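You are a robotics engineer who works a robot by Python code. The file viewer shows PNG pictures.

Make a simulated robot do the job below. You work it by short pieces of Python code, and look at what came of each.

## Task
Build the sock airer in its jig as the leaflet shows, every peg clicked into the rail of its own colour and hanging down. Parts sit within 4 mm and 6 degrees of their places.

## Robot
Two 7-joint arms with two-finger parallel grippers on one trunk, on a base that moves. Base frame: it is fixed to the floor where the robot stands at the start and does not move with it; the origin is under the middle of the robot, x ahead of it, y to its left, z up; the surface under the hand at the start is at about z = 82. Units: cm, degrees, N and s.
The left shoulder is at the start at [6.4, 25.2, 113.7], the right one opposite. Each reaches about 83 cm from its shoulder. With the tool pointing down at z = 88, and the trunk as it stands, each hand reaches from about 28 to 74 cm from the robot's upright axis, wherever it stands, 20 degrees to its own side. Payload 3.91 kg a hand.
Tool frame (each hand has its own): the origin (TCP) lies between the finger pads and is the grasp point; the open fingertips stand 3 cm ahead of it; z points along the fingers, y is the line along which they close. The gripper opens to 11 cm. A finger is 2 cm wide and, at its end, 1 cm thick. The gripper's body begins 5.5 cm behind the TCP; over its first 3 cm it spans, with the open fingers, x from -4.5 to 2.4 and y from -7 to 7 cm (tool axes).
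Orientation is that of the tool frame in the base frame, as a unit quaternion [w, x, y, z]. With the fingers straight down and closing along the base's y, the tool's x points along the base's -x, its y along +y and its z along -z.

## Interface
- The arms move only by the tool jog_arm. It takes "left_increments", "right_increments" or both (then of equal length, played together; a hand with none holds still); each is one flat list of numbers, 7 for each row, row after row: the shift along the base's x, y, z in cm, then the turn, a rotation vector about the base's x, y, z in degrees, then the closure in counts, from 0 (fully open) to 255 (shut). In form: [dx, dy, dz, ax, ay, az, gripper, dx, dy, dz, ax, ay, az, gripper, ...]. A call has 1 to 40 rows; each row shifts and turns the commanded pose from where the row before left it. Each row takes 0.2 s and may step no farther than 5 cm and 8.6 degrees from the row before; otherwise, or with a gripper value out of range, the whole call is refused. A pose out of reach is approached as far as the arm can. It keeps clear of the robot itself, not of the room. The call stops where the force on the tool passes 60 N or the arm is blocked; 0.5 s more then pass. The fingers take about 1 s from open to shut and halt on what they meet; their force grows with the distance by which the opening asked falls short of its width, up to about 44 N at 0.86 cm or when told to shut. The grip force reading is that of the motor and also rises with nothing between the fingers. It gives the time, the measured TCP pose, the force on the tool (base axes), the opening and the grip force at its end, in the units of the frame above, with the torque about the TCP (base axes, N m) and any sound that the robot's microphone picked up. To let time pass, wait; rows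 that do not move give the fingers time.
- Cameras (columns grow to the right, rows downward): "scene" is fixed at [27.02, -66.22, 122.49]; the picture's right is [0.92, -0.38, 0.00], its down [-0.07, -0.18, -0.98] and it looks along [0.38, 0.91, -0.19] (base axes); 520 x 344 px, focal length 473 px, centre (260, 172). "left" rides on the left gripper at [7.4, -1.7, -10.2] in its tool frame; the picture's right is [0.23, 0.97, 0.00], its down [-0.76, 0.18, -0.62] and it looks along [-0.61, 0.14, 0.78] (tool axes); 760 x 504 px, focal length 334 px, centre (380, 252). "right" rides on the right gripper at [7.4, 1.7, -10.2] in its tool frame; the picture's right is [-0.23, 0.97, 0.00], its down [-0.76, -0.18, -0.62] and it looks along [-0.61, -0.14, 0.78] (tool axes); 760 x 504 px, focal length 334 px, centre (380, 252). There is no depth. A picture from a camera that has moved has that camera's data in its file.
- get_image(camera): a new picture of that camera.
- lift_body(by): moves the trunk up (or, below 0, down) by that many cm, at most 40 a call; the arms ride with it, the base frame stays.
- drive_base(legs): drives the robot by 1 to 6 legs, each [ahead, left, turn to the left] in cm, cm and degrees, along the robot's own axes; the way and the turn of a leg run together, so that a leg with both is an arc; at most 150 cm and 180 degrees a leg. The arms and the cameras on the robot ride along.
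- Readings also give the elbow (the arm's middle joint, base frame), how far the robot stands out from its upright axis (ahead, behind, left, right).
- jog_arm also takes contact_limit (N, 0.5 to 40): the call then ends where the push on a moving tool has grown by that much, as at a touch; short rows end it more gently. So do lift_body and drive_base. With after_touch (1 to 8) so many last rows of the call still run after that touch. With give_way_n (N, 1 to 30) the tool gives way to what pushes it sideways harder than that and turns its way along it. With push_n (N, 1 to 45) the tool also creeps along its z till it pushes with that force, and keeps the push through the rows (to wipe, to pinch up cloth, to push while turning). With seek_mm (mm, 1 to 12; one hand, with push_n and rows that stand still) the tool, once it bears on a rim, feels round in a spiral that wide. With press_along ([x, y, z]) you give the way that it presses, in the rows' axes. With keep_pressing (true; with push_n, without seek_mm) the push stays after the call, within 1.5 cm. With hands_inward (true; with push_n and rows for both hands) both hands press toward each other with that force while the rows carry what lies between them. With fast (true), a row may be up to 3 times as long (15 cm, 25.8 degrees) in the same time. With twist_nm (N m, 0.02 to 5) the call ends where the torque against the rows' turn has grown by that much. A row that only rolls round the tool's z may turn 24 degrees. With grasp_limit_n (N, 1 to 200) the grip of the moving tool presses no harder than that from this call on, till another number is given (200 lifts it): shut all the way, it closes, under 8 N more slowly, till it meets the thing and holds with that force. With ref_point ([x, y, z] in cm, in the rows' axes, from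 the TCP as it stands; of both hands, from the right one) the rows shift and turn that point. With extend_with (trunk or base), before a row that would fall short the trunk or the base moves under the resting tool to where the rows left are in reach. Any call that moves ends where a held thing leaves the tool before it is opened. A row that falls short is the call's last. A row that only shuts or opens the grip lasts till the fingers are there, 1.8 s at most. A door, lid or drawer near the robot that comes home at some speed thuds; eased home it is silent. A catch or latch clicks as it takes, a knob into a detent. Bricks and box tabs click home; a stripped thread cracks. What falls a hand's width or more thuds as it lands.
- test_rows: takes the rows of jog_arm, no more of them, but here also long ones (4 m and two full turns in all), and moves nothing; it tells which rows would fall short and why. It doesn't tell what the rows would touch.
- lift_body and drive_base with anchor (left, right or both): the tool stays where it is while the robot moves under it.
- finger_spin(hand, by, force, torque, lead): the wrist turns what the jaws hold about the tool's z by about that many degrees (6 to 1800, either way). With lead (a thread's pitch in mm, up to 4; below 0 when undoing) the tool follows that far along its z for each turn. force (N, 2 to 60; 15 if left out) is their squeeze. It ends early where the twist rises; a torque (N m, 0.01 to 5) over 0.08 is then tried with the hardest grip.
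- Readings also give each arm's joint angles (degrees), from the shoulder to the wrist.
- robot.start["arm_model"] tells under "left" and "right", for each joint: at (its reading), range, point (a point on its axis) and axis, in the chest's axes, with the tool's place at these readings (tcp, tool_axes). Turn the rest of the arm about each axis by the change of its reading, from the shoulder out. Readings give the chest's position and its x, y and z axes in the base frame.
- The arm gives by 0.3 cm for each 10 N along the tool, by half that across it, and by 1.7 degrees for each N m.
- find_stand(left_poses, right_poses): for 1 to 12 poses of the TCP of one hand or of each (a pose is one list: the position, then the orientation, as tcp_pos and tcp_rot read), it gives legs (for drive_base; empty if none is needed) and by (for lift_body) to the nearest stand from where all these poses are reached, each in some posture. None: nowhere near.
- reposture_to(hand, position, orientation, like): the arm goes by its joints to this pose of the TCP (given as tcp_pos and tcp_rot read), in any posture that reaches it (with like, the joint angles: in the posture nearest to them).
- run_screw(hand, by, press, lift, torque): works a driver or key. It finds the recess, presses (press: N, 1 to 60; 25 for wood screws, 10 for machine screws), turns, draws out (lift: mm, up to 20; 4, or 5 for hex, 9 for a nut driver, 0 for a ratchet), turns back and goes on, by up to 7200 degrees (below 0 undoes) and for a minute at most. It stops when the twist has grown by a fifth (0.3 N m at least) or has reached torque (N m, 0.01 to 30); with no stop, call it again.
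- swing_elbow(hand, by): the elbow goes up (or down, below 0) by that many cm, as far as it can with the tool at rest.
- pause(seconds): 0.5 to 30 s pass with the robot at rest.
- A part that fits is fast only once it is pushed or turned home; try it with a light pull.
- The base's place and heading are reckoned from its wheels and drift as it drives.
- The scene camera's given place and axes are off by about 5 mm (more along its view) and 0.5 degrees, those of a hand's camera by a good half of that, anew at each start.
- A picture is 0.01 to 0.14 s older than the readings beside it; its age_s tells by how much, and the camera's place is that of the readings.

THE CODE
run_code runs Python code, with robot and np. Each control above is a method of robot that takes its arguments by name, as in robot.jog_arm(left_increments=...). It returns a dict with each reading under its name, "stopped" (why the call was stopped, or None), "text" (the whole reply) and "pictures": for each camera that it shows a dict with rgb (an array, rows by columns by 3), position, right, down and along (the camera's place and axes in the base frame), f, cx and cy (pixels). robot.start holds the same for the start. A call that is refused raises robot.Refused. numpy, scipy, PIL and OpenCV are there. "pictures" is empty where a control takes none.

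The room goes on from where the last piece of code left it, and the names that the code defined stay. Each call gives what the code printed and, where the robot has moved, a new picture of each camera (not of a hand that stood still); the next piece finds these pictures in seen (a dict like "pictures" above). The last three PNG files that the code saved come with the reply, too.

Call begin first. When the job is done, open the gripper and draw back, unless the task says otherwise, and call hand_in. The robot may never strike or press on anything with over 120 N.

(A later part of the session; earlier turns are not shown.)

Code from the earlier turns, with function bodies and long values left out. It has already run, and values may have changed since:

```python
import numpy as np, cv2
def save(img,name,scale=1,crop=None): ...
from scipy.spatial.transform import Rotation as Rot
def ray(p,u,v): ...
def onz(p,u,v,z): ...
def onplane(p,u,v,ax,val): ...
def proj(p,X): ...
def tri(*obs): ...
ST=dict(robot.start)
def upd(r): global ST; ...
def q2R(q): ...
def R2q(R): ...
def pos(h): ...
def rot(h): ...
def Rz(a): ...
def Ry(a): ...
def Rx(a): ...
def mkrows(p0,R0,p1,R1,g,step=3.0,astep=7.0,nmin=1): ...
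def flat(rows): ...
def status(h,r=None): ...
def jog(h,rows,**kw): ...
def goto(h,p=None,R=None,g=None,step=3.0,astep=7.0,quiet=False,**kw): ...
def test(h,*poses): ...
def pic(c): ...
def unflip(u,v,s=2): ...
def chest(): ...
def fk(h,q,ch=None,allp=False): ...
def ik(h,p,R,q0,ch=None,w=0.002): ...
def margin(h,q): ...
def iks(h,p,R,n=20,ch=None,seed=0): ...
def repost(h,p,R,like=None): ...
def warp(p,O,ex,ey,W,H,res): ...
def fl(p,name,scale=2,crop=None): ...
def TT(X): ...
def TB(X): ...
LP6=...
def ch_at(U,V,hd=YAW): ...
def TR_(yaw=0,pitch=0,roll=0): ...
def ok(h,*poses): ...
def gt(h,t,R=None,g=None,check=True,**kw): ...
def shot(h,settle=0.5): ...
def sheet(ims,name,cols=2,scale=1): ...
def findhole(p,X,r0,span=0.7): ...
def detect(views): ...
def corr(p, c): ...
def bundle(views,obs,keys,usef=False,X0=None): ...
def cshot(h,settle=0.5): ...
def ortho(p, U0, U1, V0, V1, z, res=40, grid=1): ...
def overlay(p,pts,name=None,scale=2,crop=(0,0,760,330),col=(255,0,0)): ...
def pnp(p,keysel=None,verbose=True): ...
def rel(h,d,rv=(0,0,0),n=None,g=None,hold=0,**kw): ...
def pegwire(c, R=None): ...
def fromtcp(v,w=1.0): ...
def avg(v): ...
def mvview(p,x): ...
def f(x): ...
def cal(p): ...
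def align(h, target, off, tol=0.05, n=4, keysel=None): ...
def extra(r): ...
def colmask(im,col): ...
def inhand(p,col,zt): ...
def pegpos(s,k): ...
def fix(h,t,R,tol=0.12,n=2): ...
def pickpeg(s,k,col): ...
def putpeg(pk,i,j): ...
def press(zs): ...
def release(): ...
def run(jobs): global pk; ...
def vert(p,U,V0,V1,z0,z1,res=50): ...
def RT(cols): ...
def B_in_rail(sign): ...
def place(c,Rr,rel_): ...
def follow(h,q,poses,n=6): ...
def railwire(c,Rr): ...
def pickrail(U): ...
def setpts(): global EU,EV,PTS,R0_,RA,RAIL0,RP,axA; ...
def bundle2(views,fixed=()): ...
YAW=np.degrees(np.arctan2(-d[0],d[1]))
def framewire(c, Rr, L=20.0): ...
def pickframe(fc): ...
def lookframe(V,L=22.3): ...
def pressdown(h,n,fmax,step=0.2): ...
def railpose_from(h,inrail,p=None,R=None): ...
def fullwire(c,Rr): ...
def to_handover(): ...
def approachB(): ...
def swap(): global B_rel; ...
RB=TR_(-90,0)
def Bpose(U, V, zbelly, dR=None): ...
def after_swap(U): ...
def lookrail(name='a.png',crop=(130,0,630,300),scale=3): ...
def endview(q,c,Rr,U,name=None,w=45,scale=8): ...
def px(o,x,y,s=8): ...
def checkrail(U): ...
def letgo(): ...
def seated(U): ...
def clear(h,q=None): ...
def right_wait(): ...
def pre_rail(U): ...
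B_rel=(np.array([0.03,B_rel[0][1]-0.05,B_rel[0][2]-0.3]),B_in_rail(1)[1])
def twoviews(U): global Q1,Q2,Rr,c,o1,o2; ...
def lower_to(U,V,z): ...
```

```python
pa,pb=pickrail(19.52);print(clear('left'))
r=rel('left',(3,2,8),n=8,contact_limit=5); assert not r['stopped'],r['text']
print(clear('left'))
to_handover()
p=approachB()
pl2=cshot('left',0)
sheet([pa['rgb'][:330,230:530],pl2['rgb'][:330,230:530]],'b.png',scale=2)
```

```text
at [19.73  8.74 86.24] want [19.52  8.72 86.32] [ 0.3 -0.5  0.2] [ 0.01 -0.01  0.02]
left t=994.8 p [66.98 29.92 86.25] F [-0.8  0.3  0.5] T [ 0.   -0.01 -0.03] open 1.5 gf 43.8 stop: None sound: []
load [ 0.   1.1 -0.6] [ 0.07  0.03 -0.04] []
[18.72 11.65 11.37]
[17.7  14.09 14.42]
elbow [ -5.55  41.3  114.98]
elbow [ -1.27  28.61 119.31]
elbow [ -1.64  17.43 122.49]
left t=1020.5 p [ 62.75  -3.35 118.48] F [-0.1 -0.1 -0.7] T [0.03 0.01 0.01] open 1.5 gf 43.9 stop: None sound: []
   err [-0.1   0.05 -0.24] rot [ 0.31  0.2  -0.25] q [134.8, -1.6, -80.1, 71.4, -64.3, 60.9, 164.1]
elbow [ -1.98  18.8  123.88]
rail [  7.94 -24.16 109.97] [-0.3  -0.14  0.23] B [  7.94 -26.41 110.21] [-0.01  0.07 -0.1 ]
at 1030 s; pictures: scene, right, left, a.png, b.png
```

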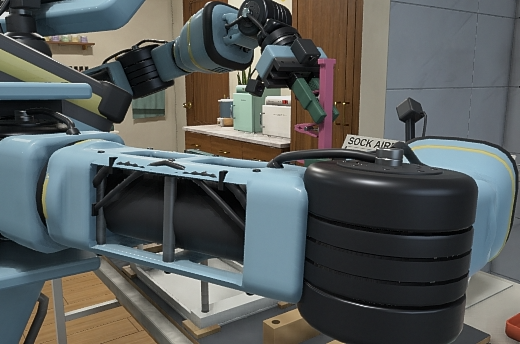

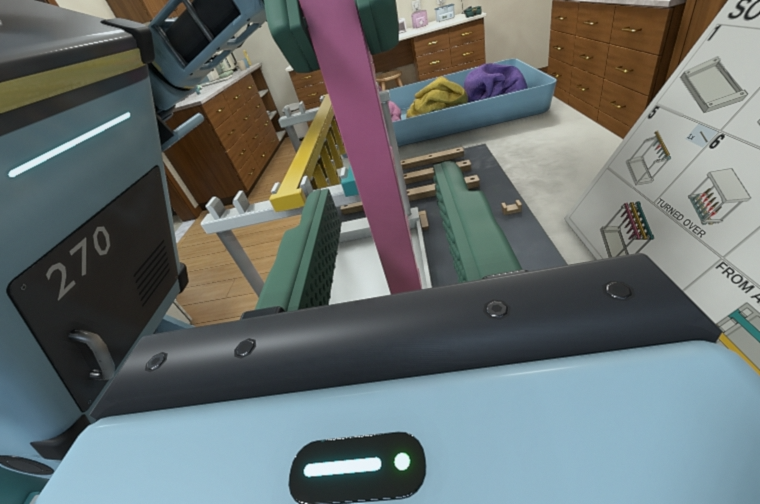

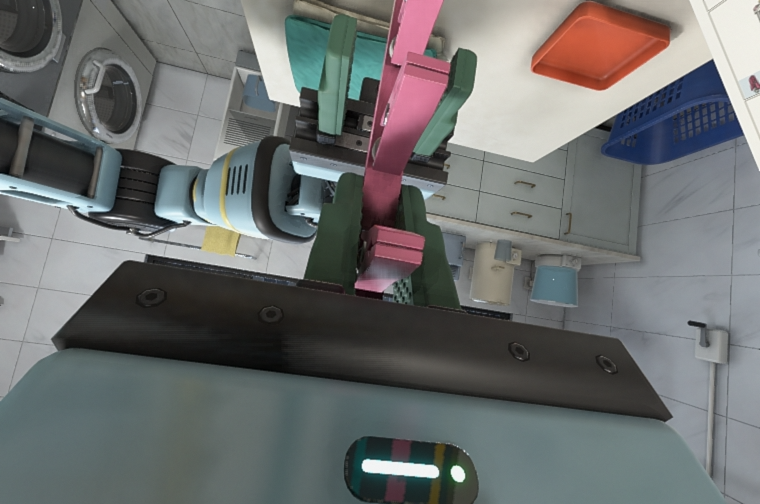

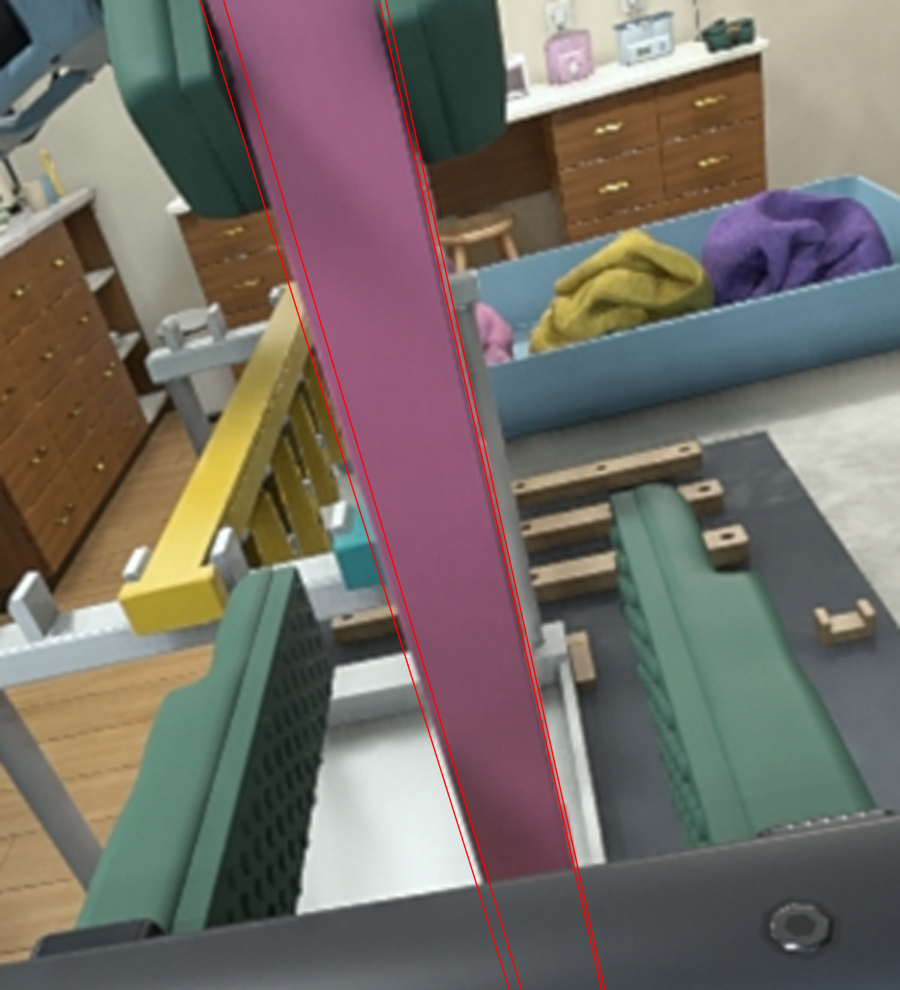

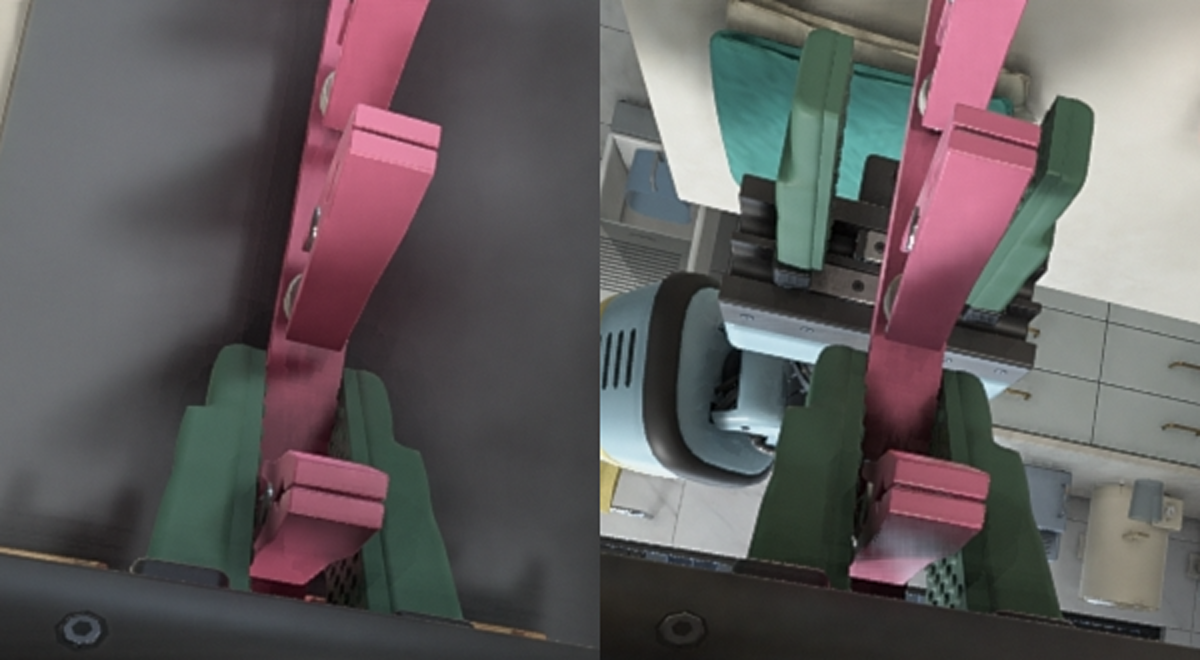

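```python
p0,p1=swap()
B_rel=(np.array([0.0,B_rel[0][1]-0.2,B_rel[0][2]-0.3]),B_in_rail(1)[1])
after_swap(-5.5)
print(clear('right'))
twoviews(-5.5)
```

```text
right t=1031.0 p [ 63.66  -7.12 110.24] F [ 0.1 -0.4  0. ] T [0.02 0.   0.  ] open 1.57 gf 43.8 stop: None sound: []
left t=1031.0 p [ 62.75  -3.43 118.69] F [ 0.  -0.3 -1. ] T [-0.01 -0.03  0.01] open 1.5 gf 44.4 stop: None sound: []
B in rail [ 0.03  0.22 -2.26] [-0.38 -0.32  0.08]
left t=1032.6 p [ 62.75  -3.43 118.69] F [-0.3  0.7 -0.1] T [-0.01  0.    0.01] open 3.61 gf 0.0 stop: None sound: []
right t=1037.5 p [ 63.67  -7.12 110.22] F [ 0.   0.2 -0.6] T [ 0.    0.02 -0.01] open 1.57 gf 44.2 stop: None sound: []
right t=1058.2 p [ 44.52  15.66 112.1 ] F [-0.1  0.2 -0.2] T [0.01 0.01 0.02] open 1.57 gf 44.0 stop: None sound: []
   err [0.07 0.06 0.04] rot [-0.02  0.16 -0.13] q [140.7, 9.6, -80.5, 106.0, -63.9, 95.7, 10.0]
elbow [ -2.83 -30.44 126.68]
[21.05 21.36  4.76]
pnp n 5 read [ -6.95  20.92 118.96] true [ -7.05  21.   118.93] drot [ 0.03  0.03 -0.  ] rms 0.07
(324, 18) (316, 56) [ -5.43   0.09 109.62]
at 1063 s; pictures: scene, right, left, a.png
```

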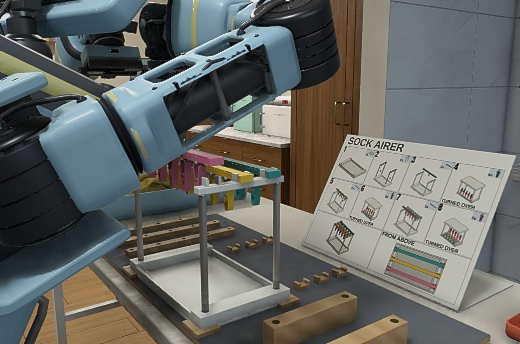

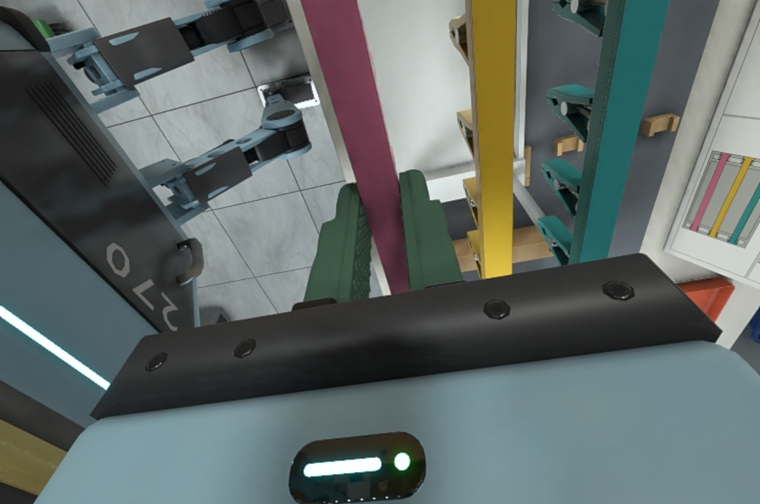

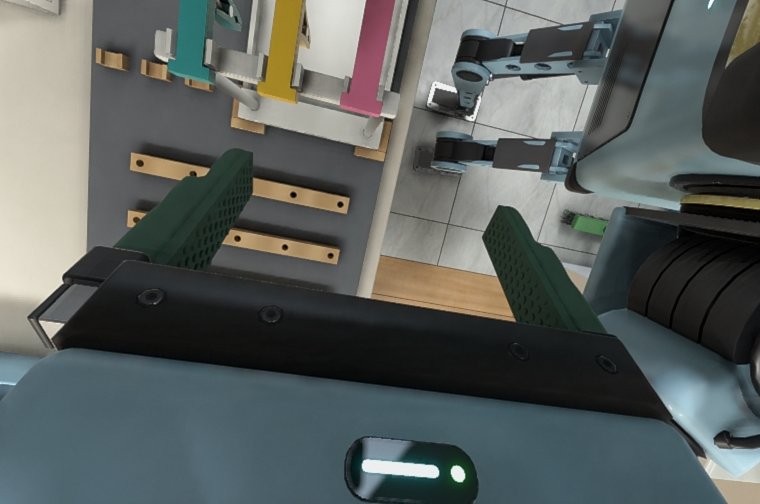

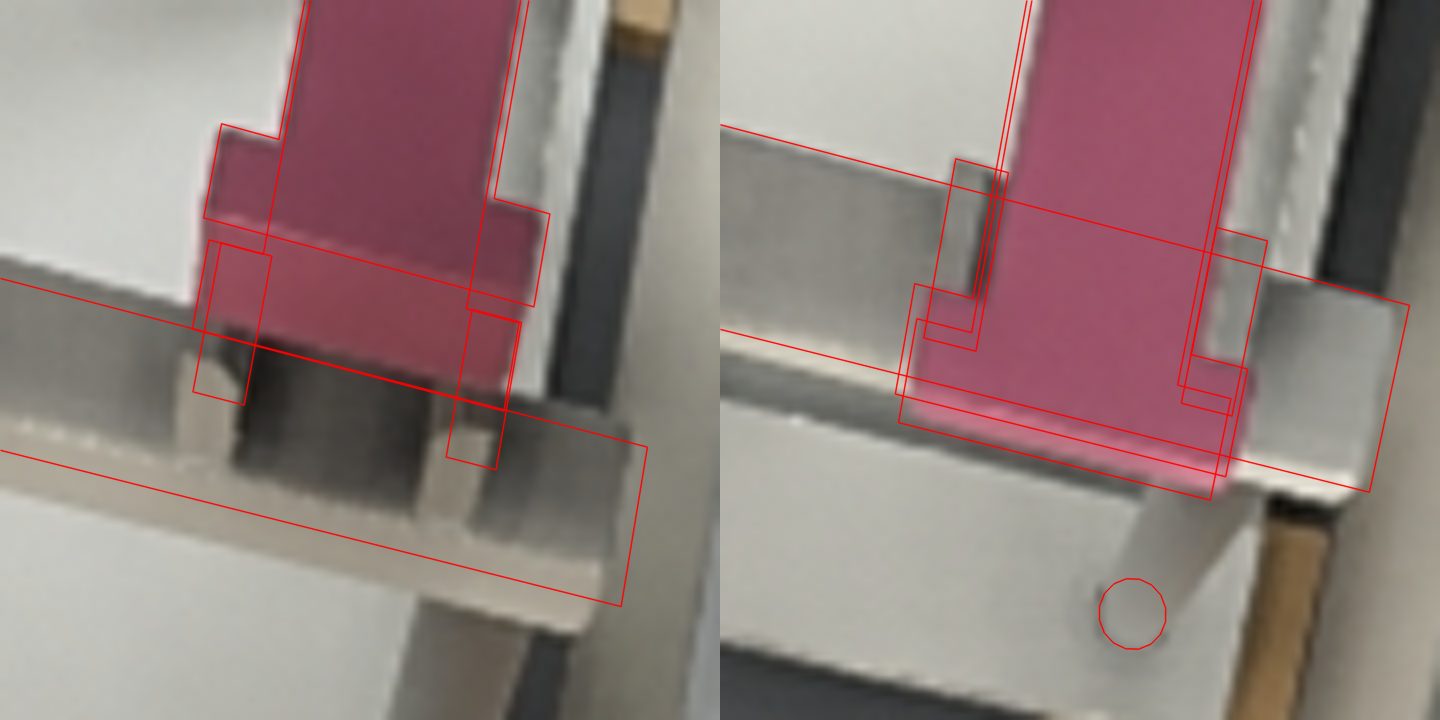

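```python
lower_to(-5.44,0.03,107.9)
checkrail(-5.5)
```

```text
None
rail [ -5.59   0.03 107.8 ] ends [[ -5.57  13.53 107.83]
 [ -5.6  -13.47 107.77]]
pnp n 5 read [ -6.94  20.92 118.95] true [ -7.05  21.01 118.93] drot [ 0.02  0.03 -0.  ] rms 0.07
at 1065 s; pictures: scene, right, a.png
```

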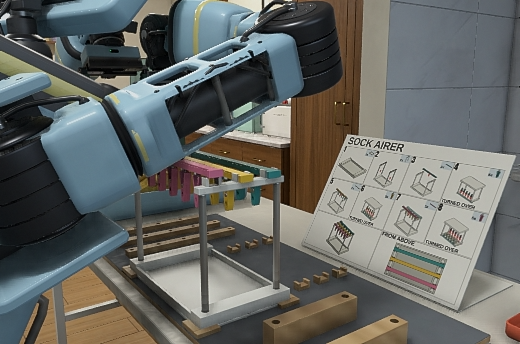

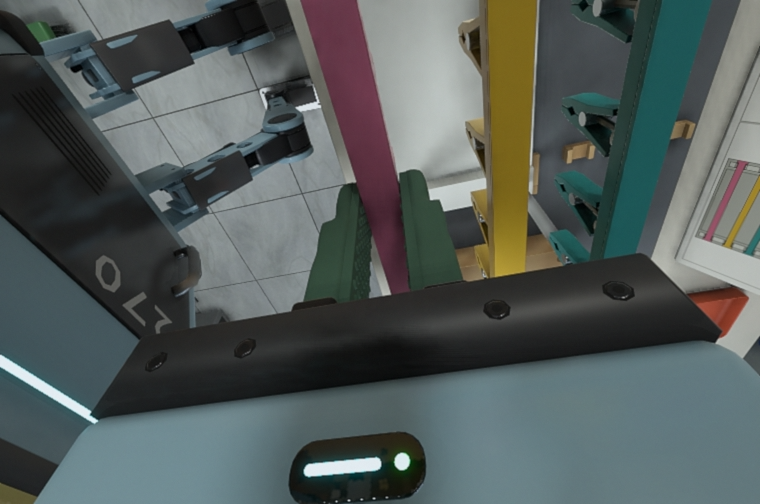

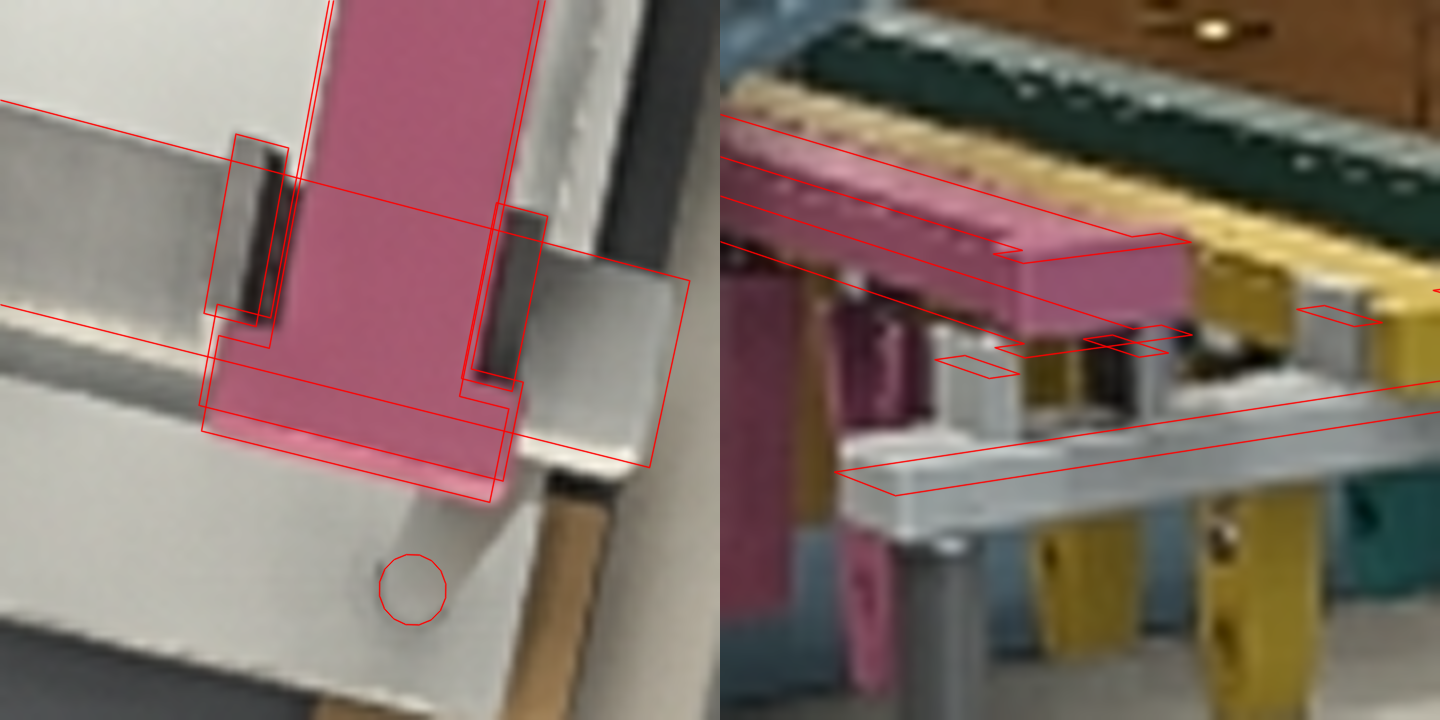

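```python
rel('right',(0.12,-0.04,-0.15),n=2)
s1=pressdown('right',13,11)
checkrail(-5.5)
```

```text
[ -5.27   0.03 110.  ] [-0.05 -0.19 -0.6 ] [-0.01 -0.05  0.  ] []
   [ -5.46   0.05 109.92] [-0.45  0.72 -0.4 ] [0.01 0.05 0.  ] []
   [ -5.38   0.05 109.68] [ 0.07 -0.12 -1.4 ] [-0.03  0.07 -0.05] []
   [ -5.34   0.19 109.53] [-0.27  0.58 -0.4 ] [-0.01 -0.01 -0.05] []
   [ -5.39   0.14 109.22] [-0.39  0.09 -1.4 ] [ 0.01 -0.02  0.01] []
   [ -5.45   0.13 109.01] [-0.16 -0.68 -0.9 ] [-0.02 -0.03 -0.03] []
   [ -5.32   0.04 108.94] [-1.3   1.03  1.8 ] [-0.08  0.03 -0.02] []
   [ -5.33   0.04 108.93] [ 0.2  -0.46  7.9 ] [ 0.01 -0.03  0.  ] []
   [ -5.33   0.04 108.93] [ 0.17  0.27 11.6 ] [-0.02 -0.01  0.04] []
rail [ -5.42   0.13 106.34] ends [[ -5.44  13.63 106.4 ]
 [ -5.41 -13.37 106.29]]
pnp n 5 read [ -7.02  20.86 118.98] true [ -7.09  20.99 118.96] drot [0.06 0.01 0.02] rms 0.08
at 1073 s; pictures: scene, right, a.png
```

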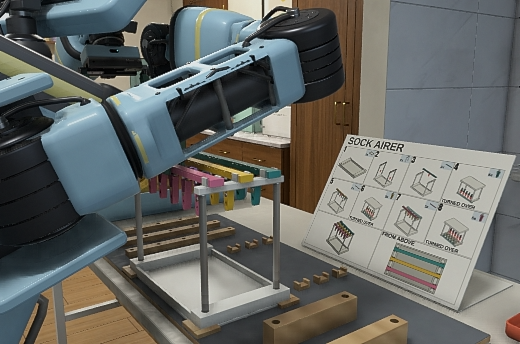

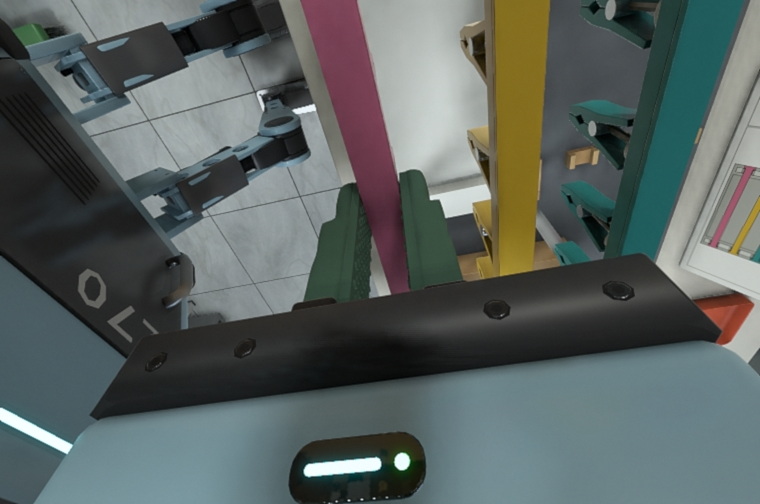

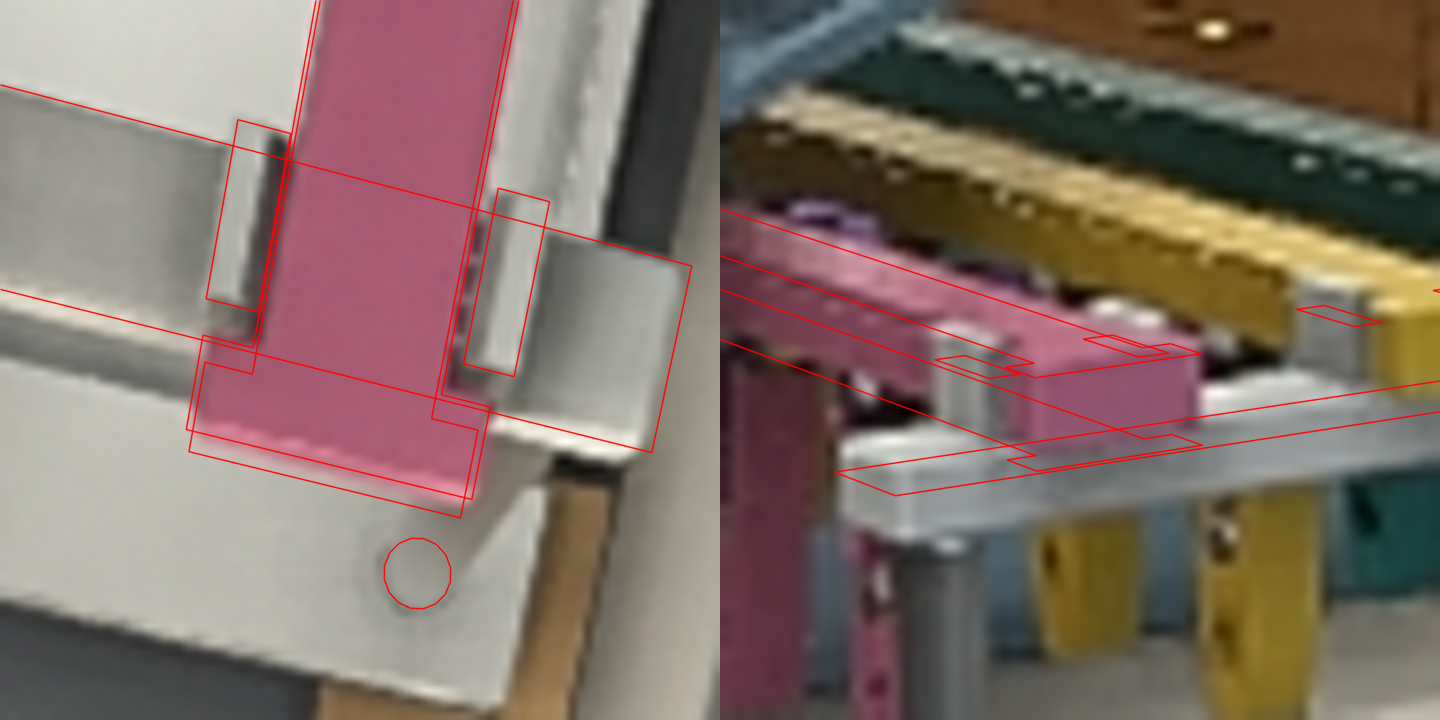

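```python
letgo()
gt('right',(0,-20,120),RB,quiet=True)
gt('right',(4,-34,116),TR_(-90,-30),g=0,quiet=True)
gt('right',(2,-34,103),TR_(-90,-92),quiet=True)
print(clear('right'),TT(ST['right_elbow']))
ER=cshot('right')
gt('left',(0,24,118),TR_(90,-35),quiet=True)
gt('left',(2,6,121),TR_(90,-22),quiet=True);ET=cshot('left')
gt('left',(0,28,115),TR_(90,-50),quiet=True)
gt('left',(2,28,102),TR_(100,-85),quiet=True);EL=cshot('left');print(clear('left'),TT(ST['left_elbow']))
Rdown=Rz(YAW)*Rot.from_matrix(np.array([[-1,0,0],[0,1,0],[0,0,-1.]]).T)
ALL=sum([railwire(TB([u,0,106.05]),Rdown) for u in (-5.5,0,5.5)],[])
overlay(ER,[],'a.png',3,(130,0,630,300));overlay(EL,[],'b.png',3,(130,0,630,300));overlay(ET,ALL,'c.png',3,(130,0,630,300))
```

```text
open 3.03 [-0.1, 0.5, 0.5] []
[28.48 38.06 19.08] [-26.77 -60.38 110.61]
[26.8  31.34 12.71] [-29.78  55.66 111.67]
at 1092 s; pictures: scene, right, left, a.png, b.png, c.png
```

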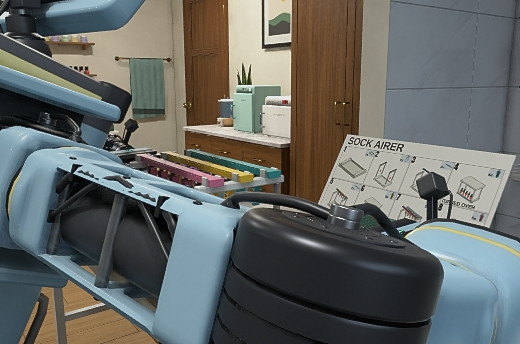

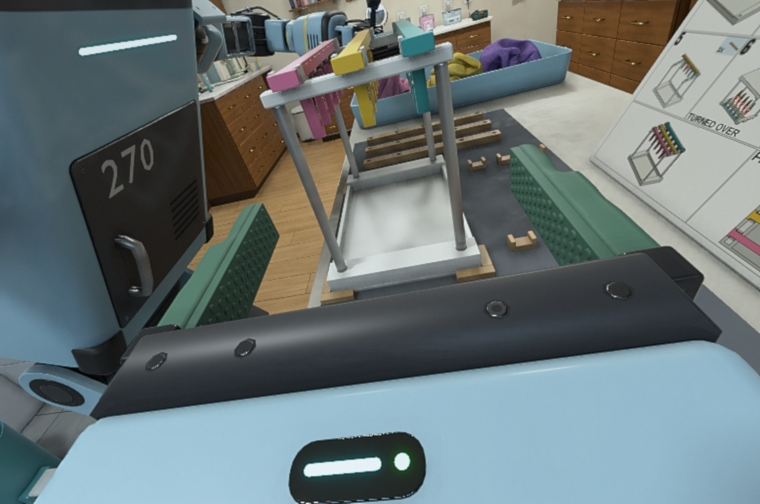

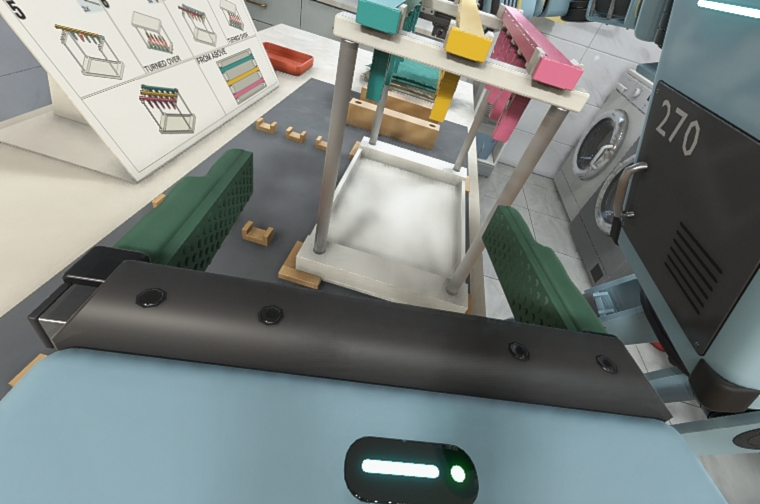

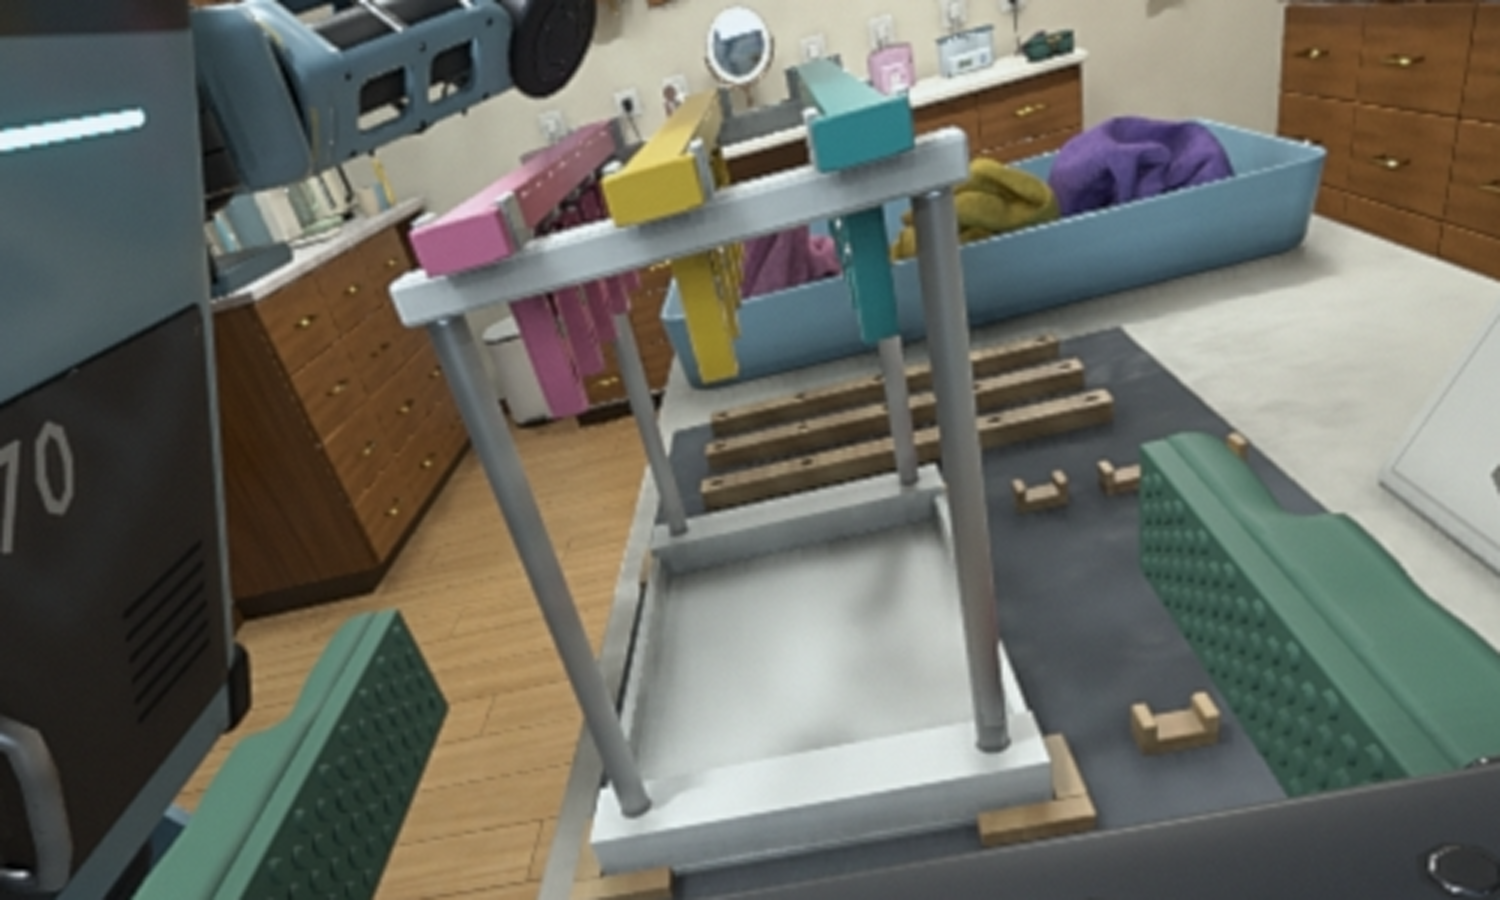

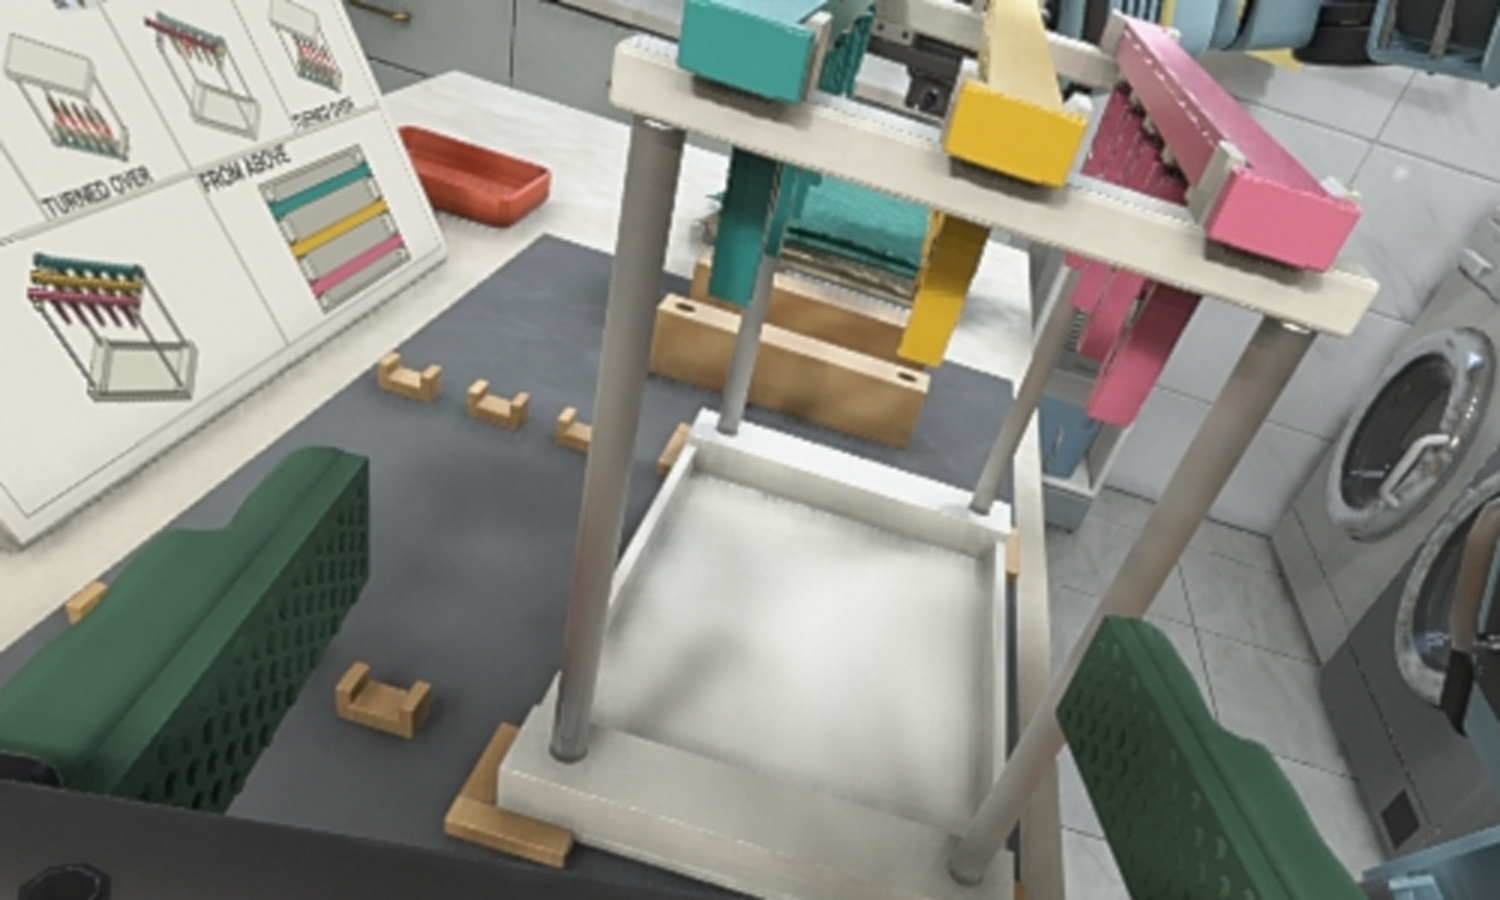

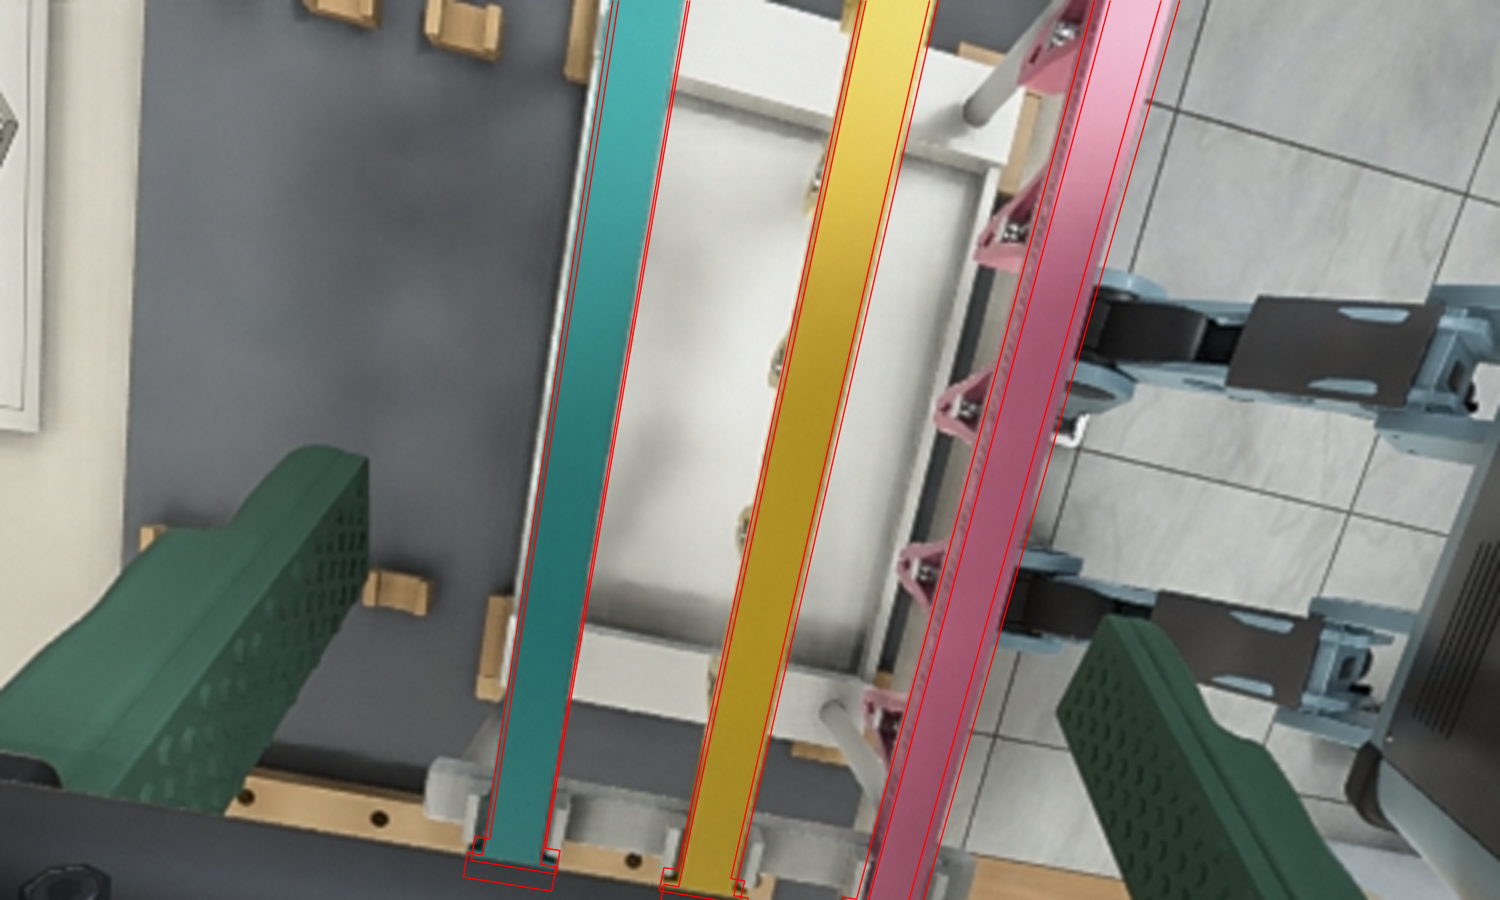

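```python
gt('left',(4,32,118),TR_(90,-45),quiet=True)
gt('right',(2,-36,120),TR_(-90,-30),quiet=True)
r=upd(robot.drive_base(legs=[[-28,0,0]]));print(r['stopped'],extra(r),TT(pos('left')),TT(pos('right')))
gt('left',(-22,24,116),TR_(30,10),quiet=True)
gt('left',(-17,8,112),TR_(-12,55),quiet=True);print(clear('left'))
EF=cshot('left')
save(np.ascontiguousarray(EF['rgb'][0:300,110:650][::-1,::-1]),'a.png',2.8)
fl(pic('scene'),'b.png',5,(100,130,330,344))
```

```text
None [] [-24.05  32.02 118.19] [-26.18 -36.21 120.13]
[41.12 28.44  9.77]
at 1104 s; pictures: scene, right, left, a.png, b.png
```

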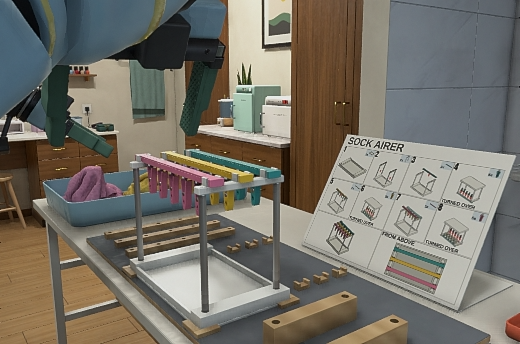

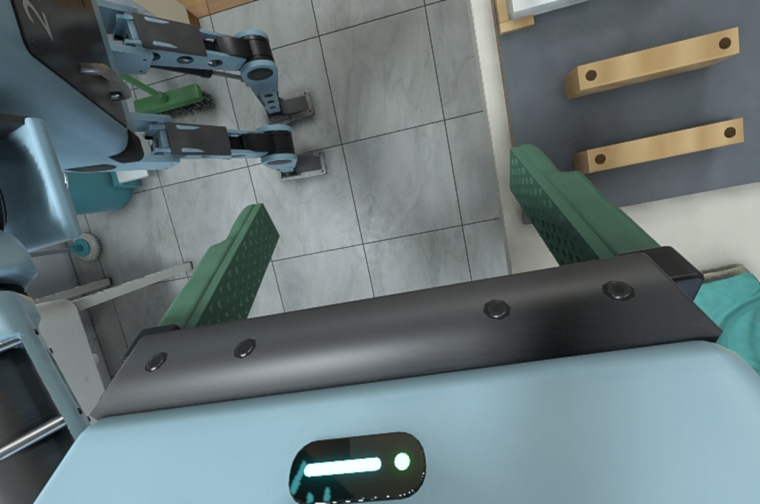

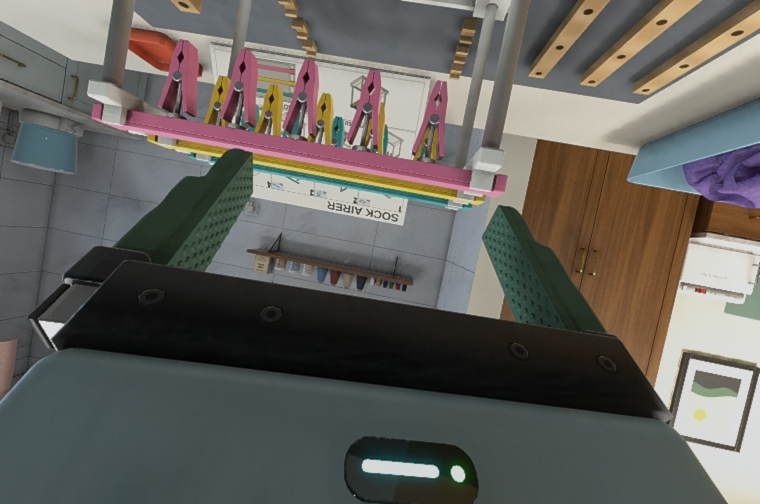

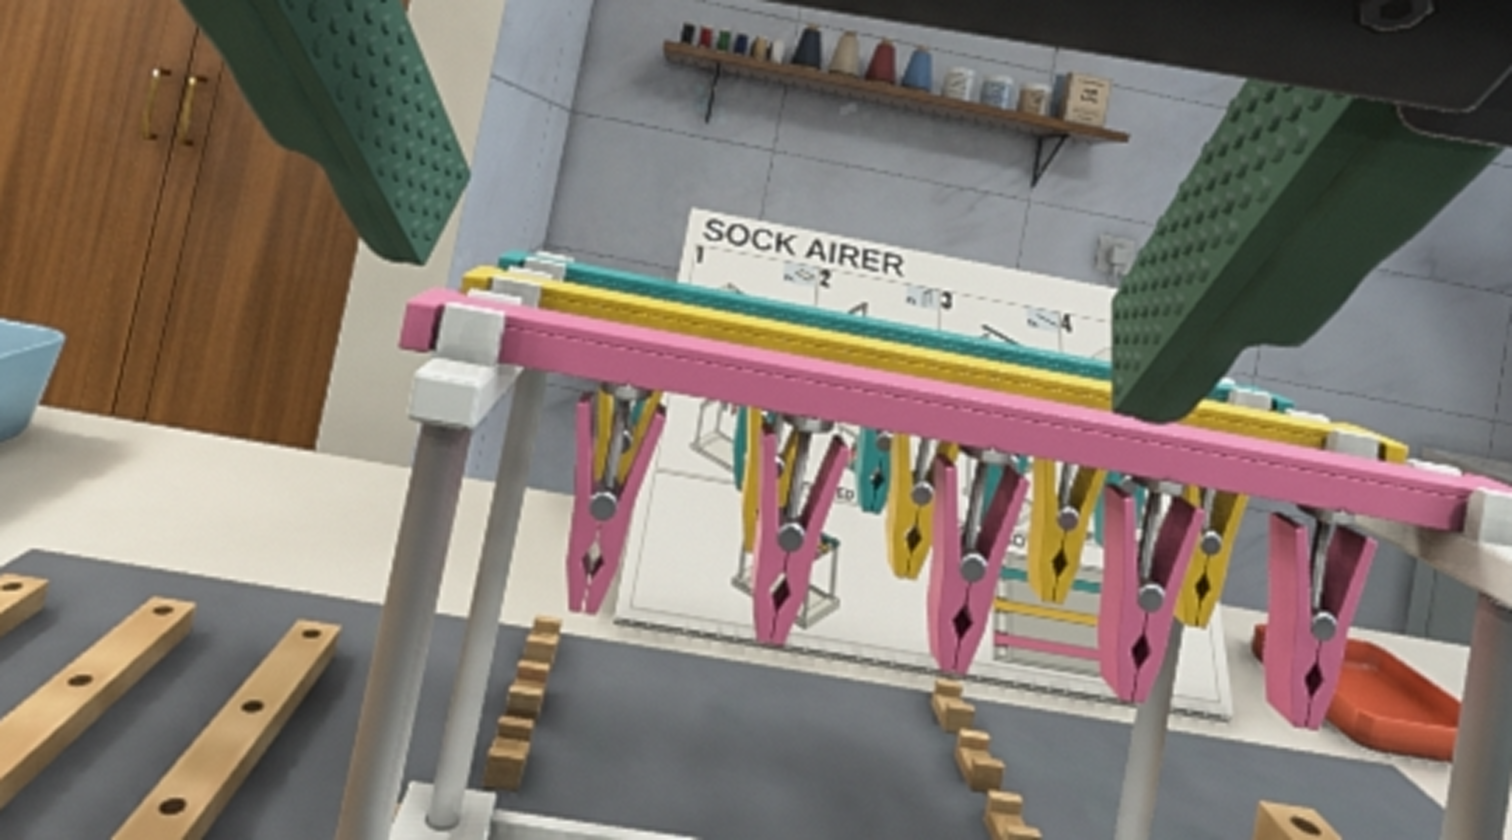

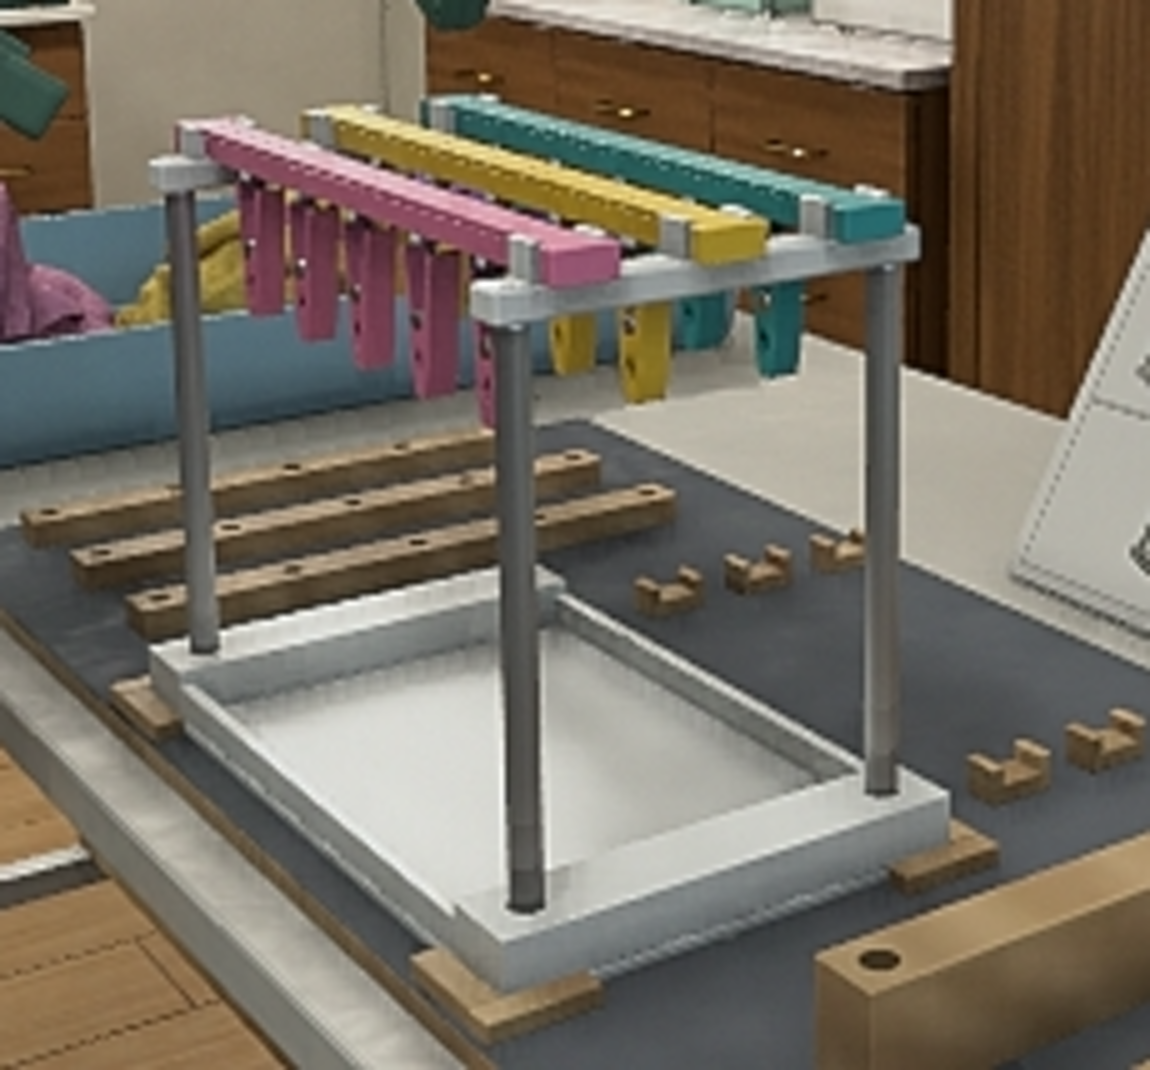

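```python
pr_=cshot('right')
print('broom now',TT(onz(pr_,167,101,6)),'before',TT(onz(LP6,704,102,6)),'robot',TT([*ST['robot x, y, heading'][:2],0]))
gt('left',(-26,26,118),TR_(10,15),quiet=True)
r=upd(robot.pause(seconds=3));print(extra(r),ST['left_opening'],ST['right_opening'],clear('left'),clear('right'))
```

```text
broom now [-112.84   20.82    6.  ] before [-112.21   19.3     6.  ] robot [-67.75  -2.82   0.  ]
[] 10.97 10.97 [50.69 38.05 23.24] [54.24 45.9  30.44]
at 1110 s; pictures: scene, left
```

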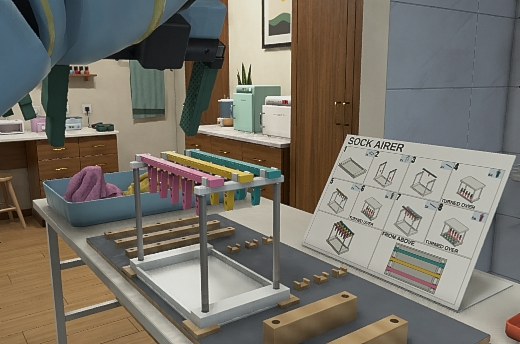

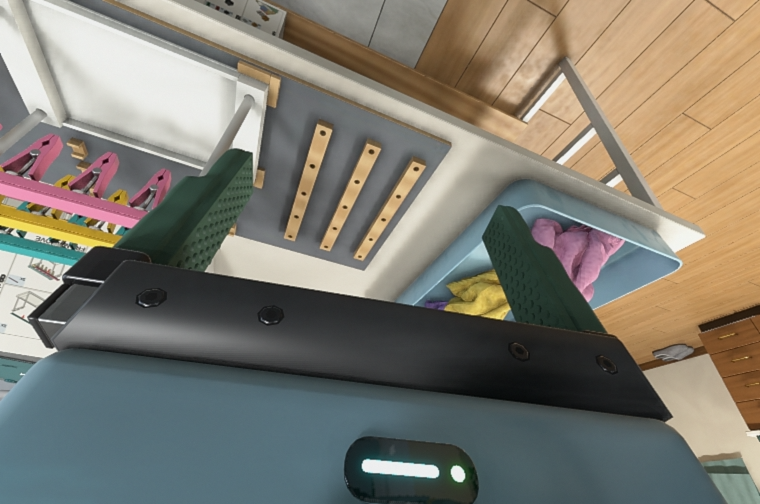

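Request:
hand_in()

```text
Handed in.
```

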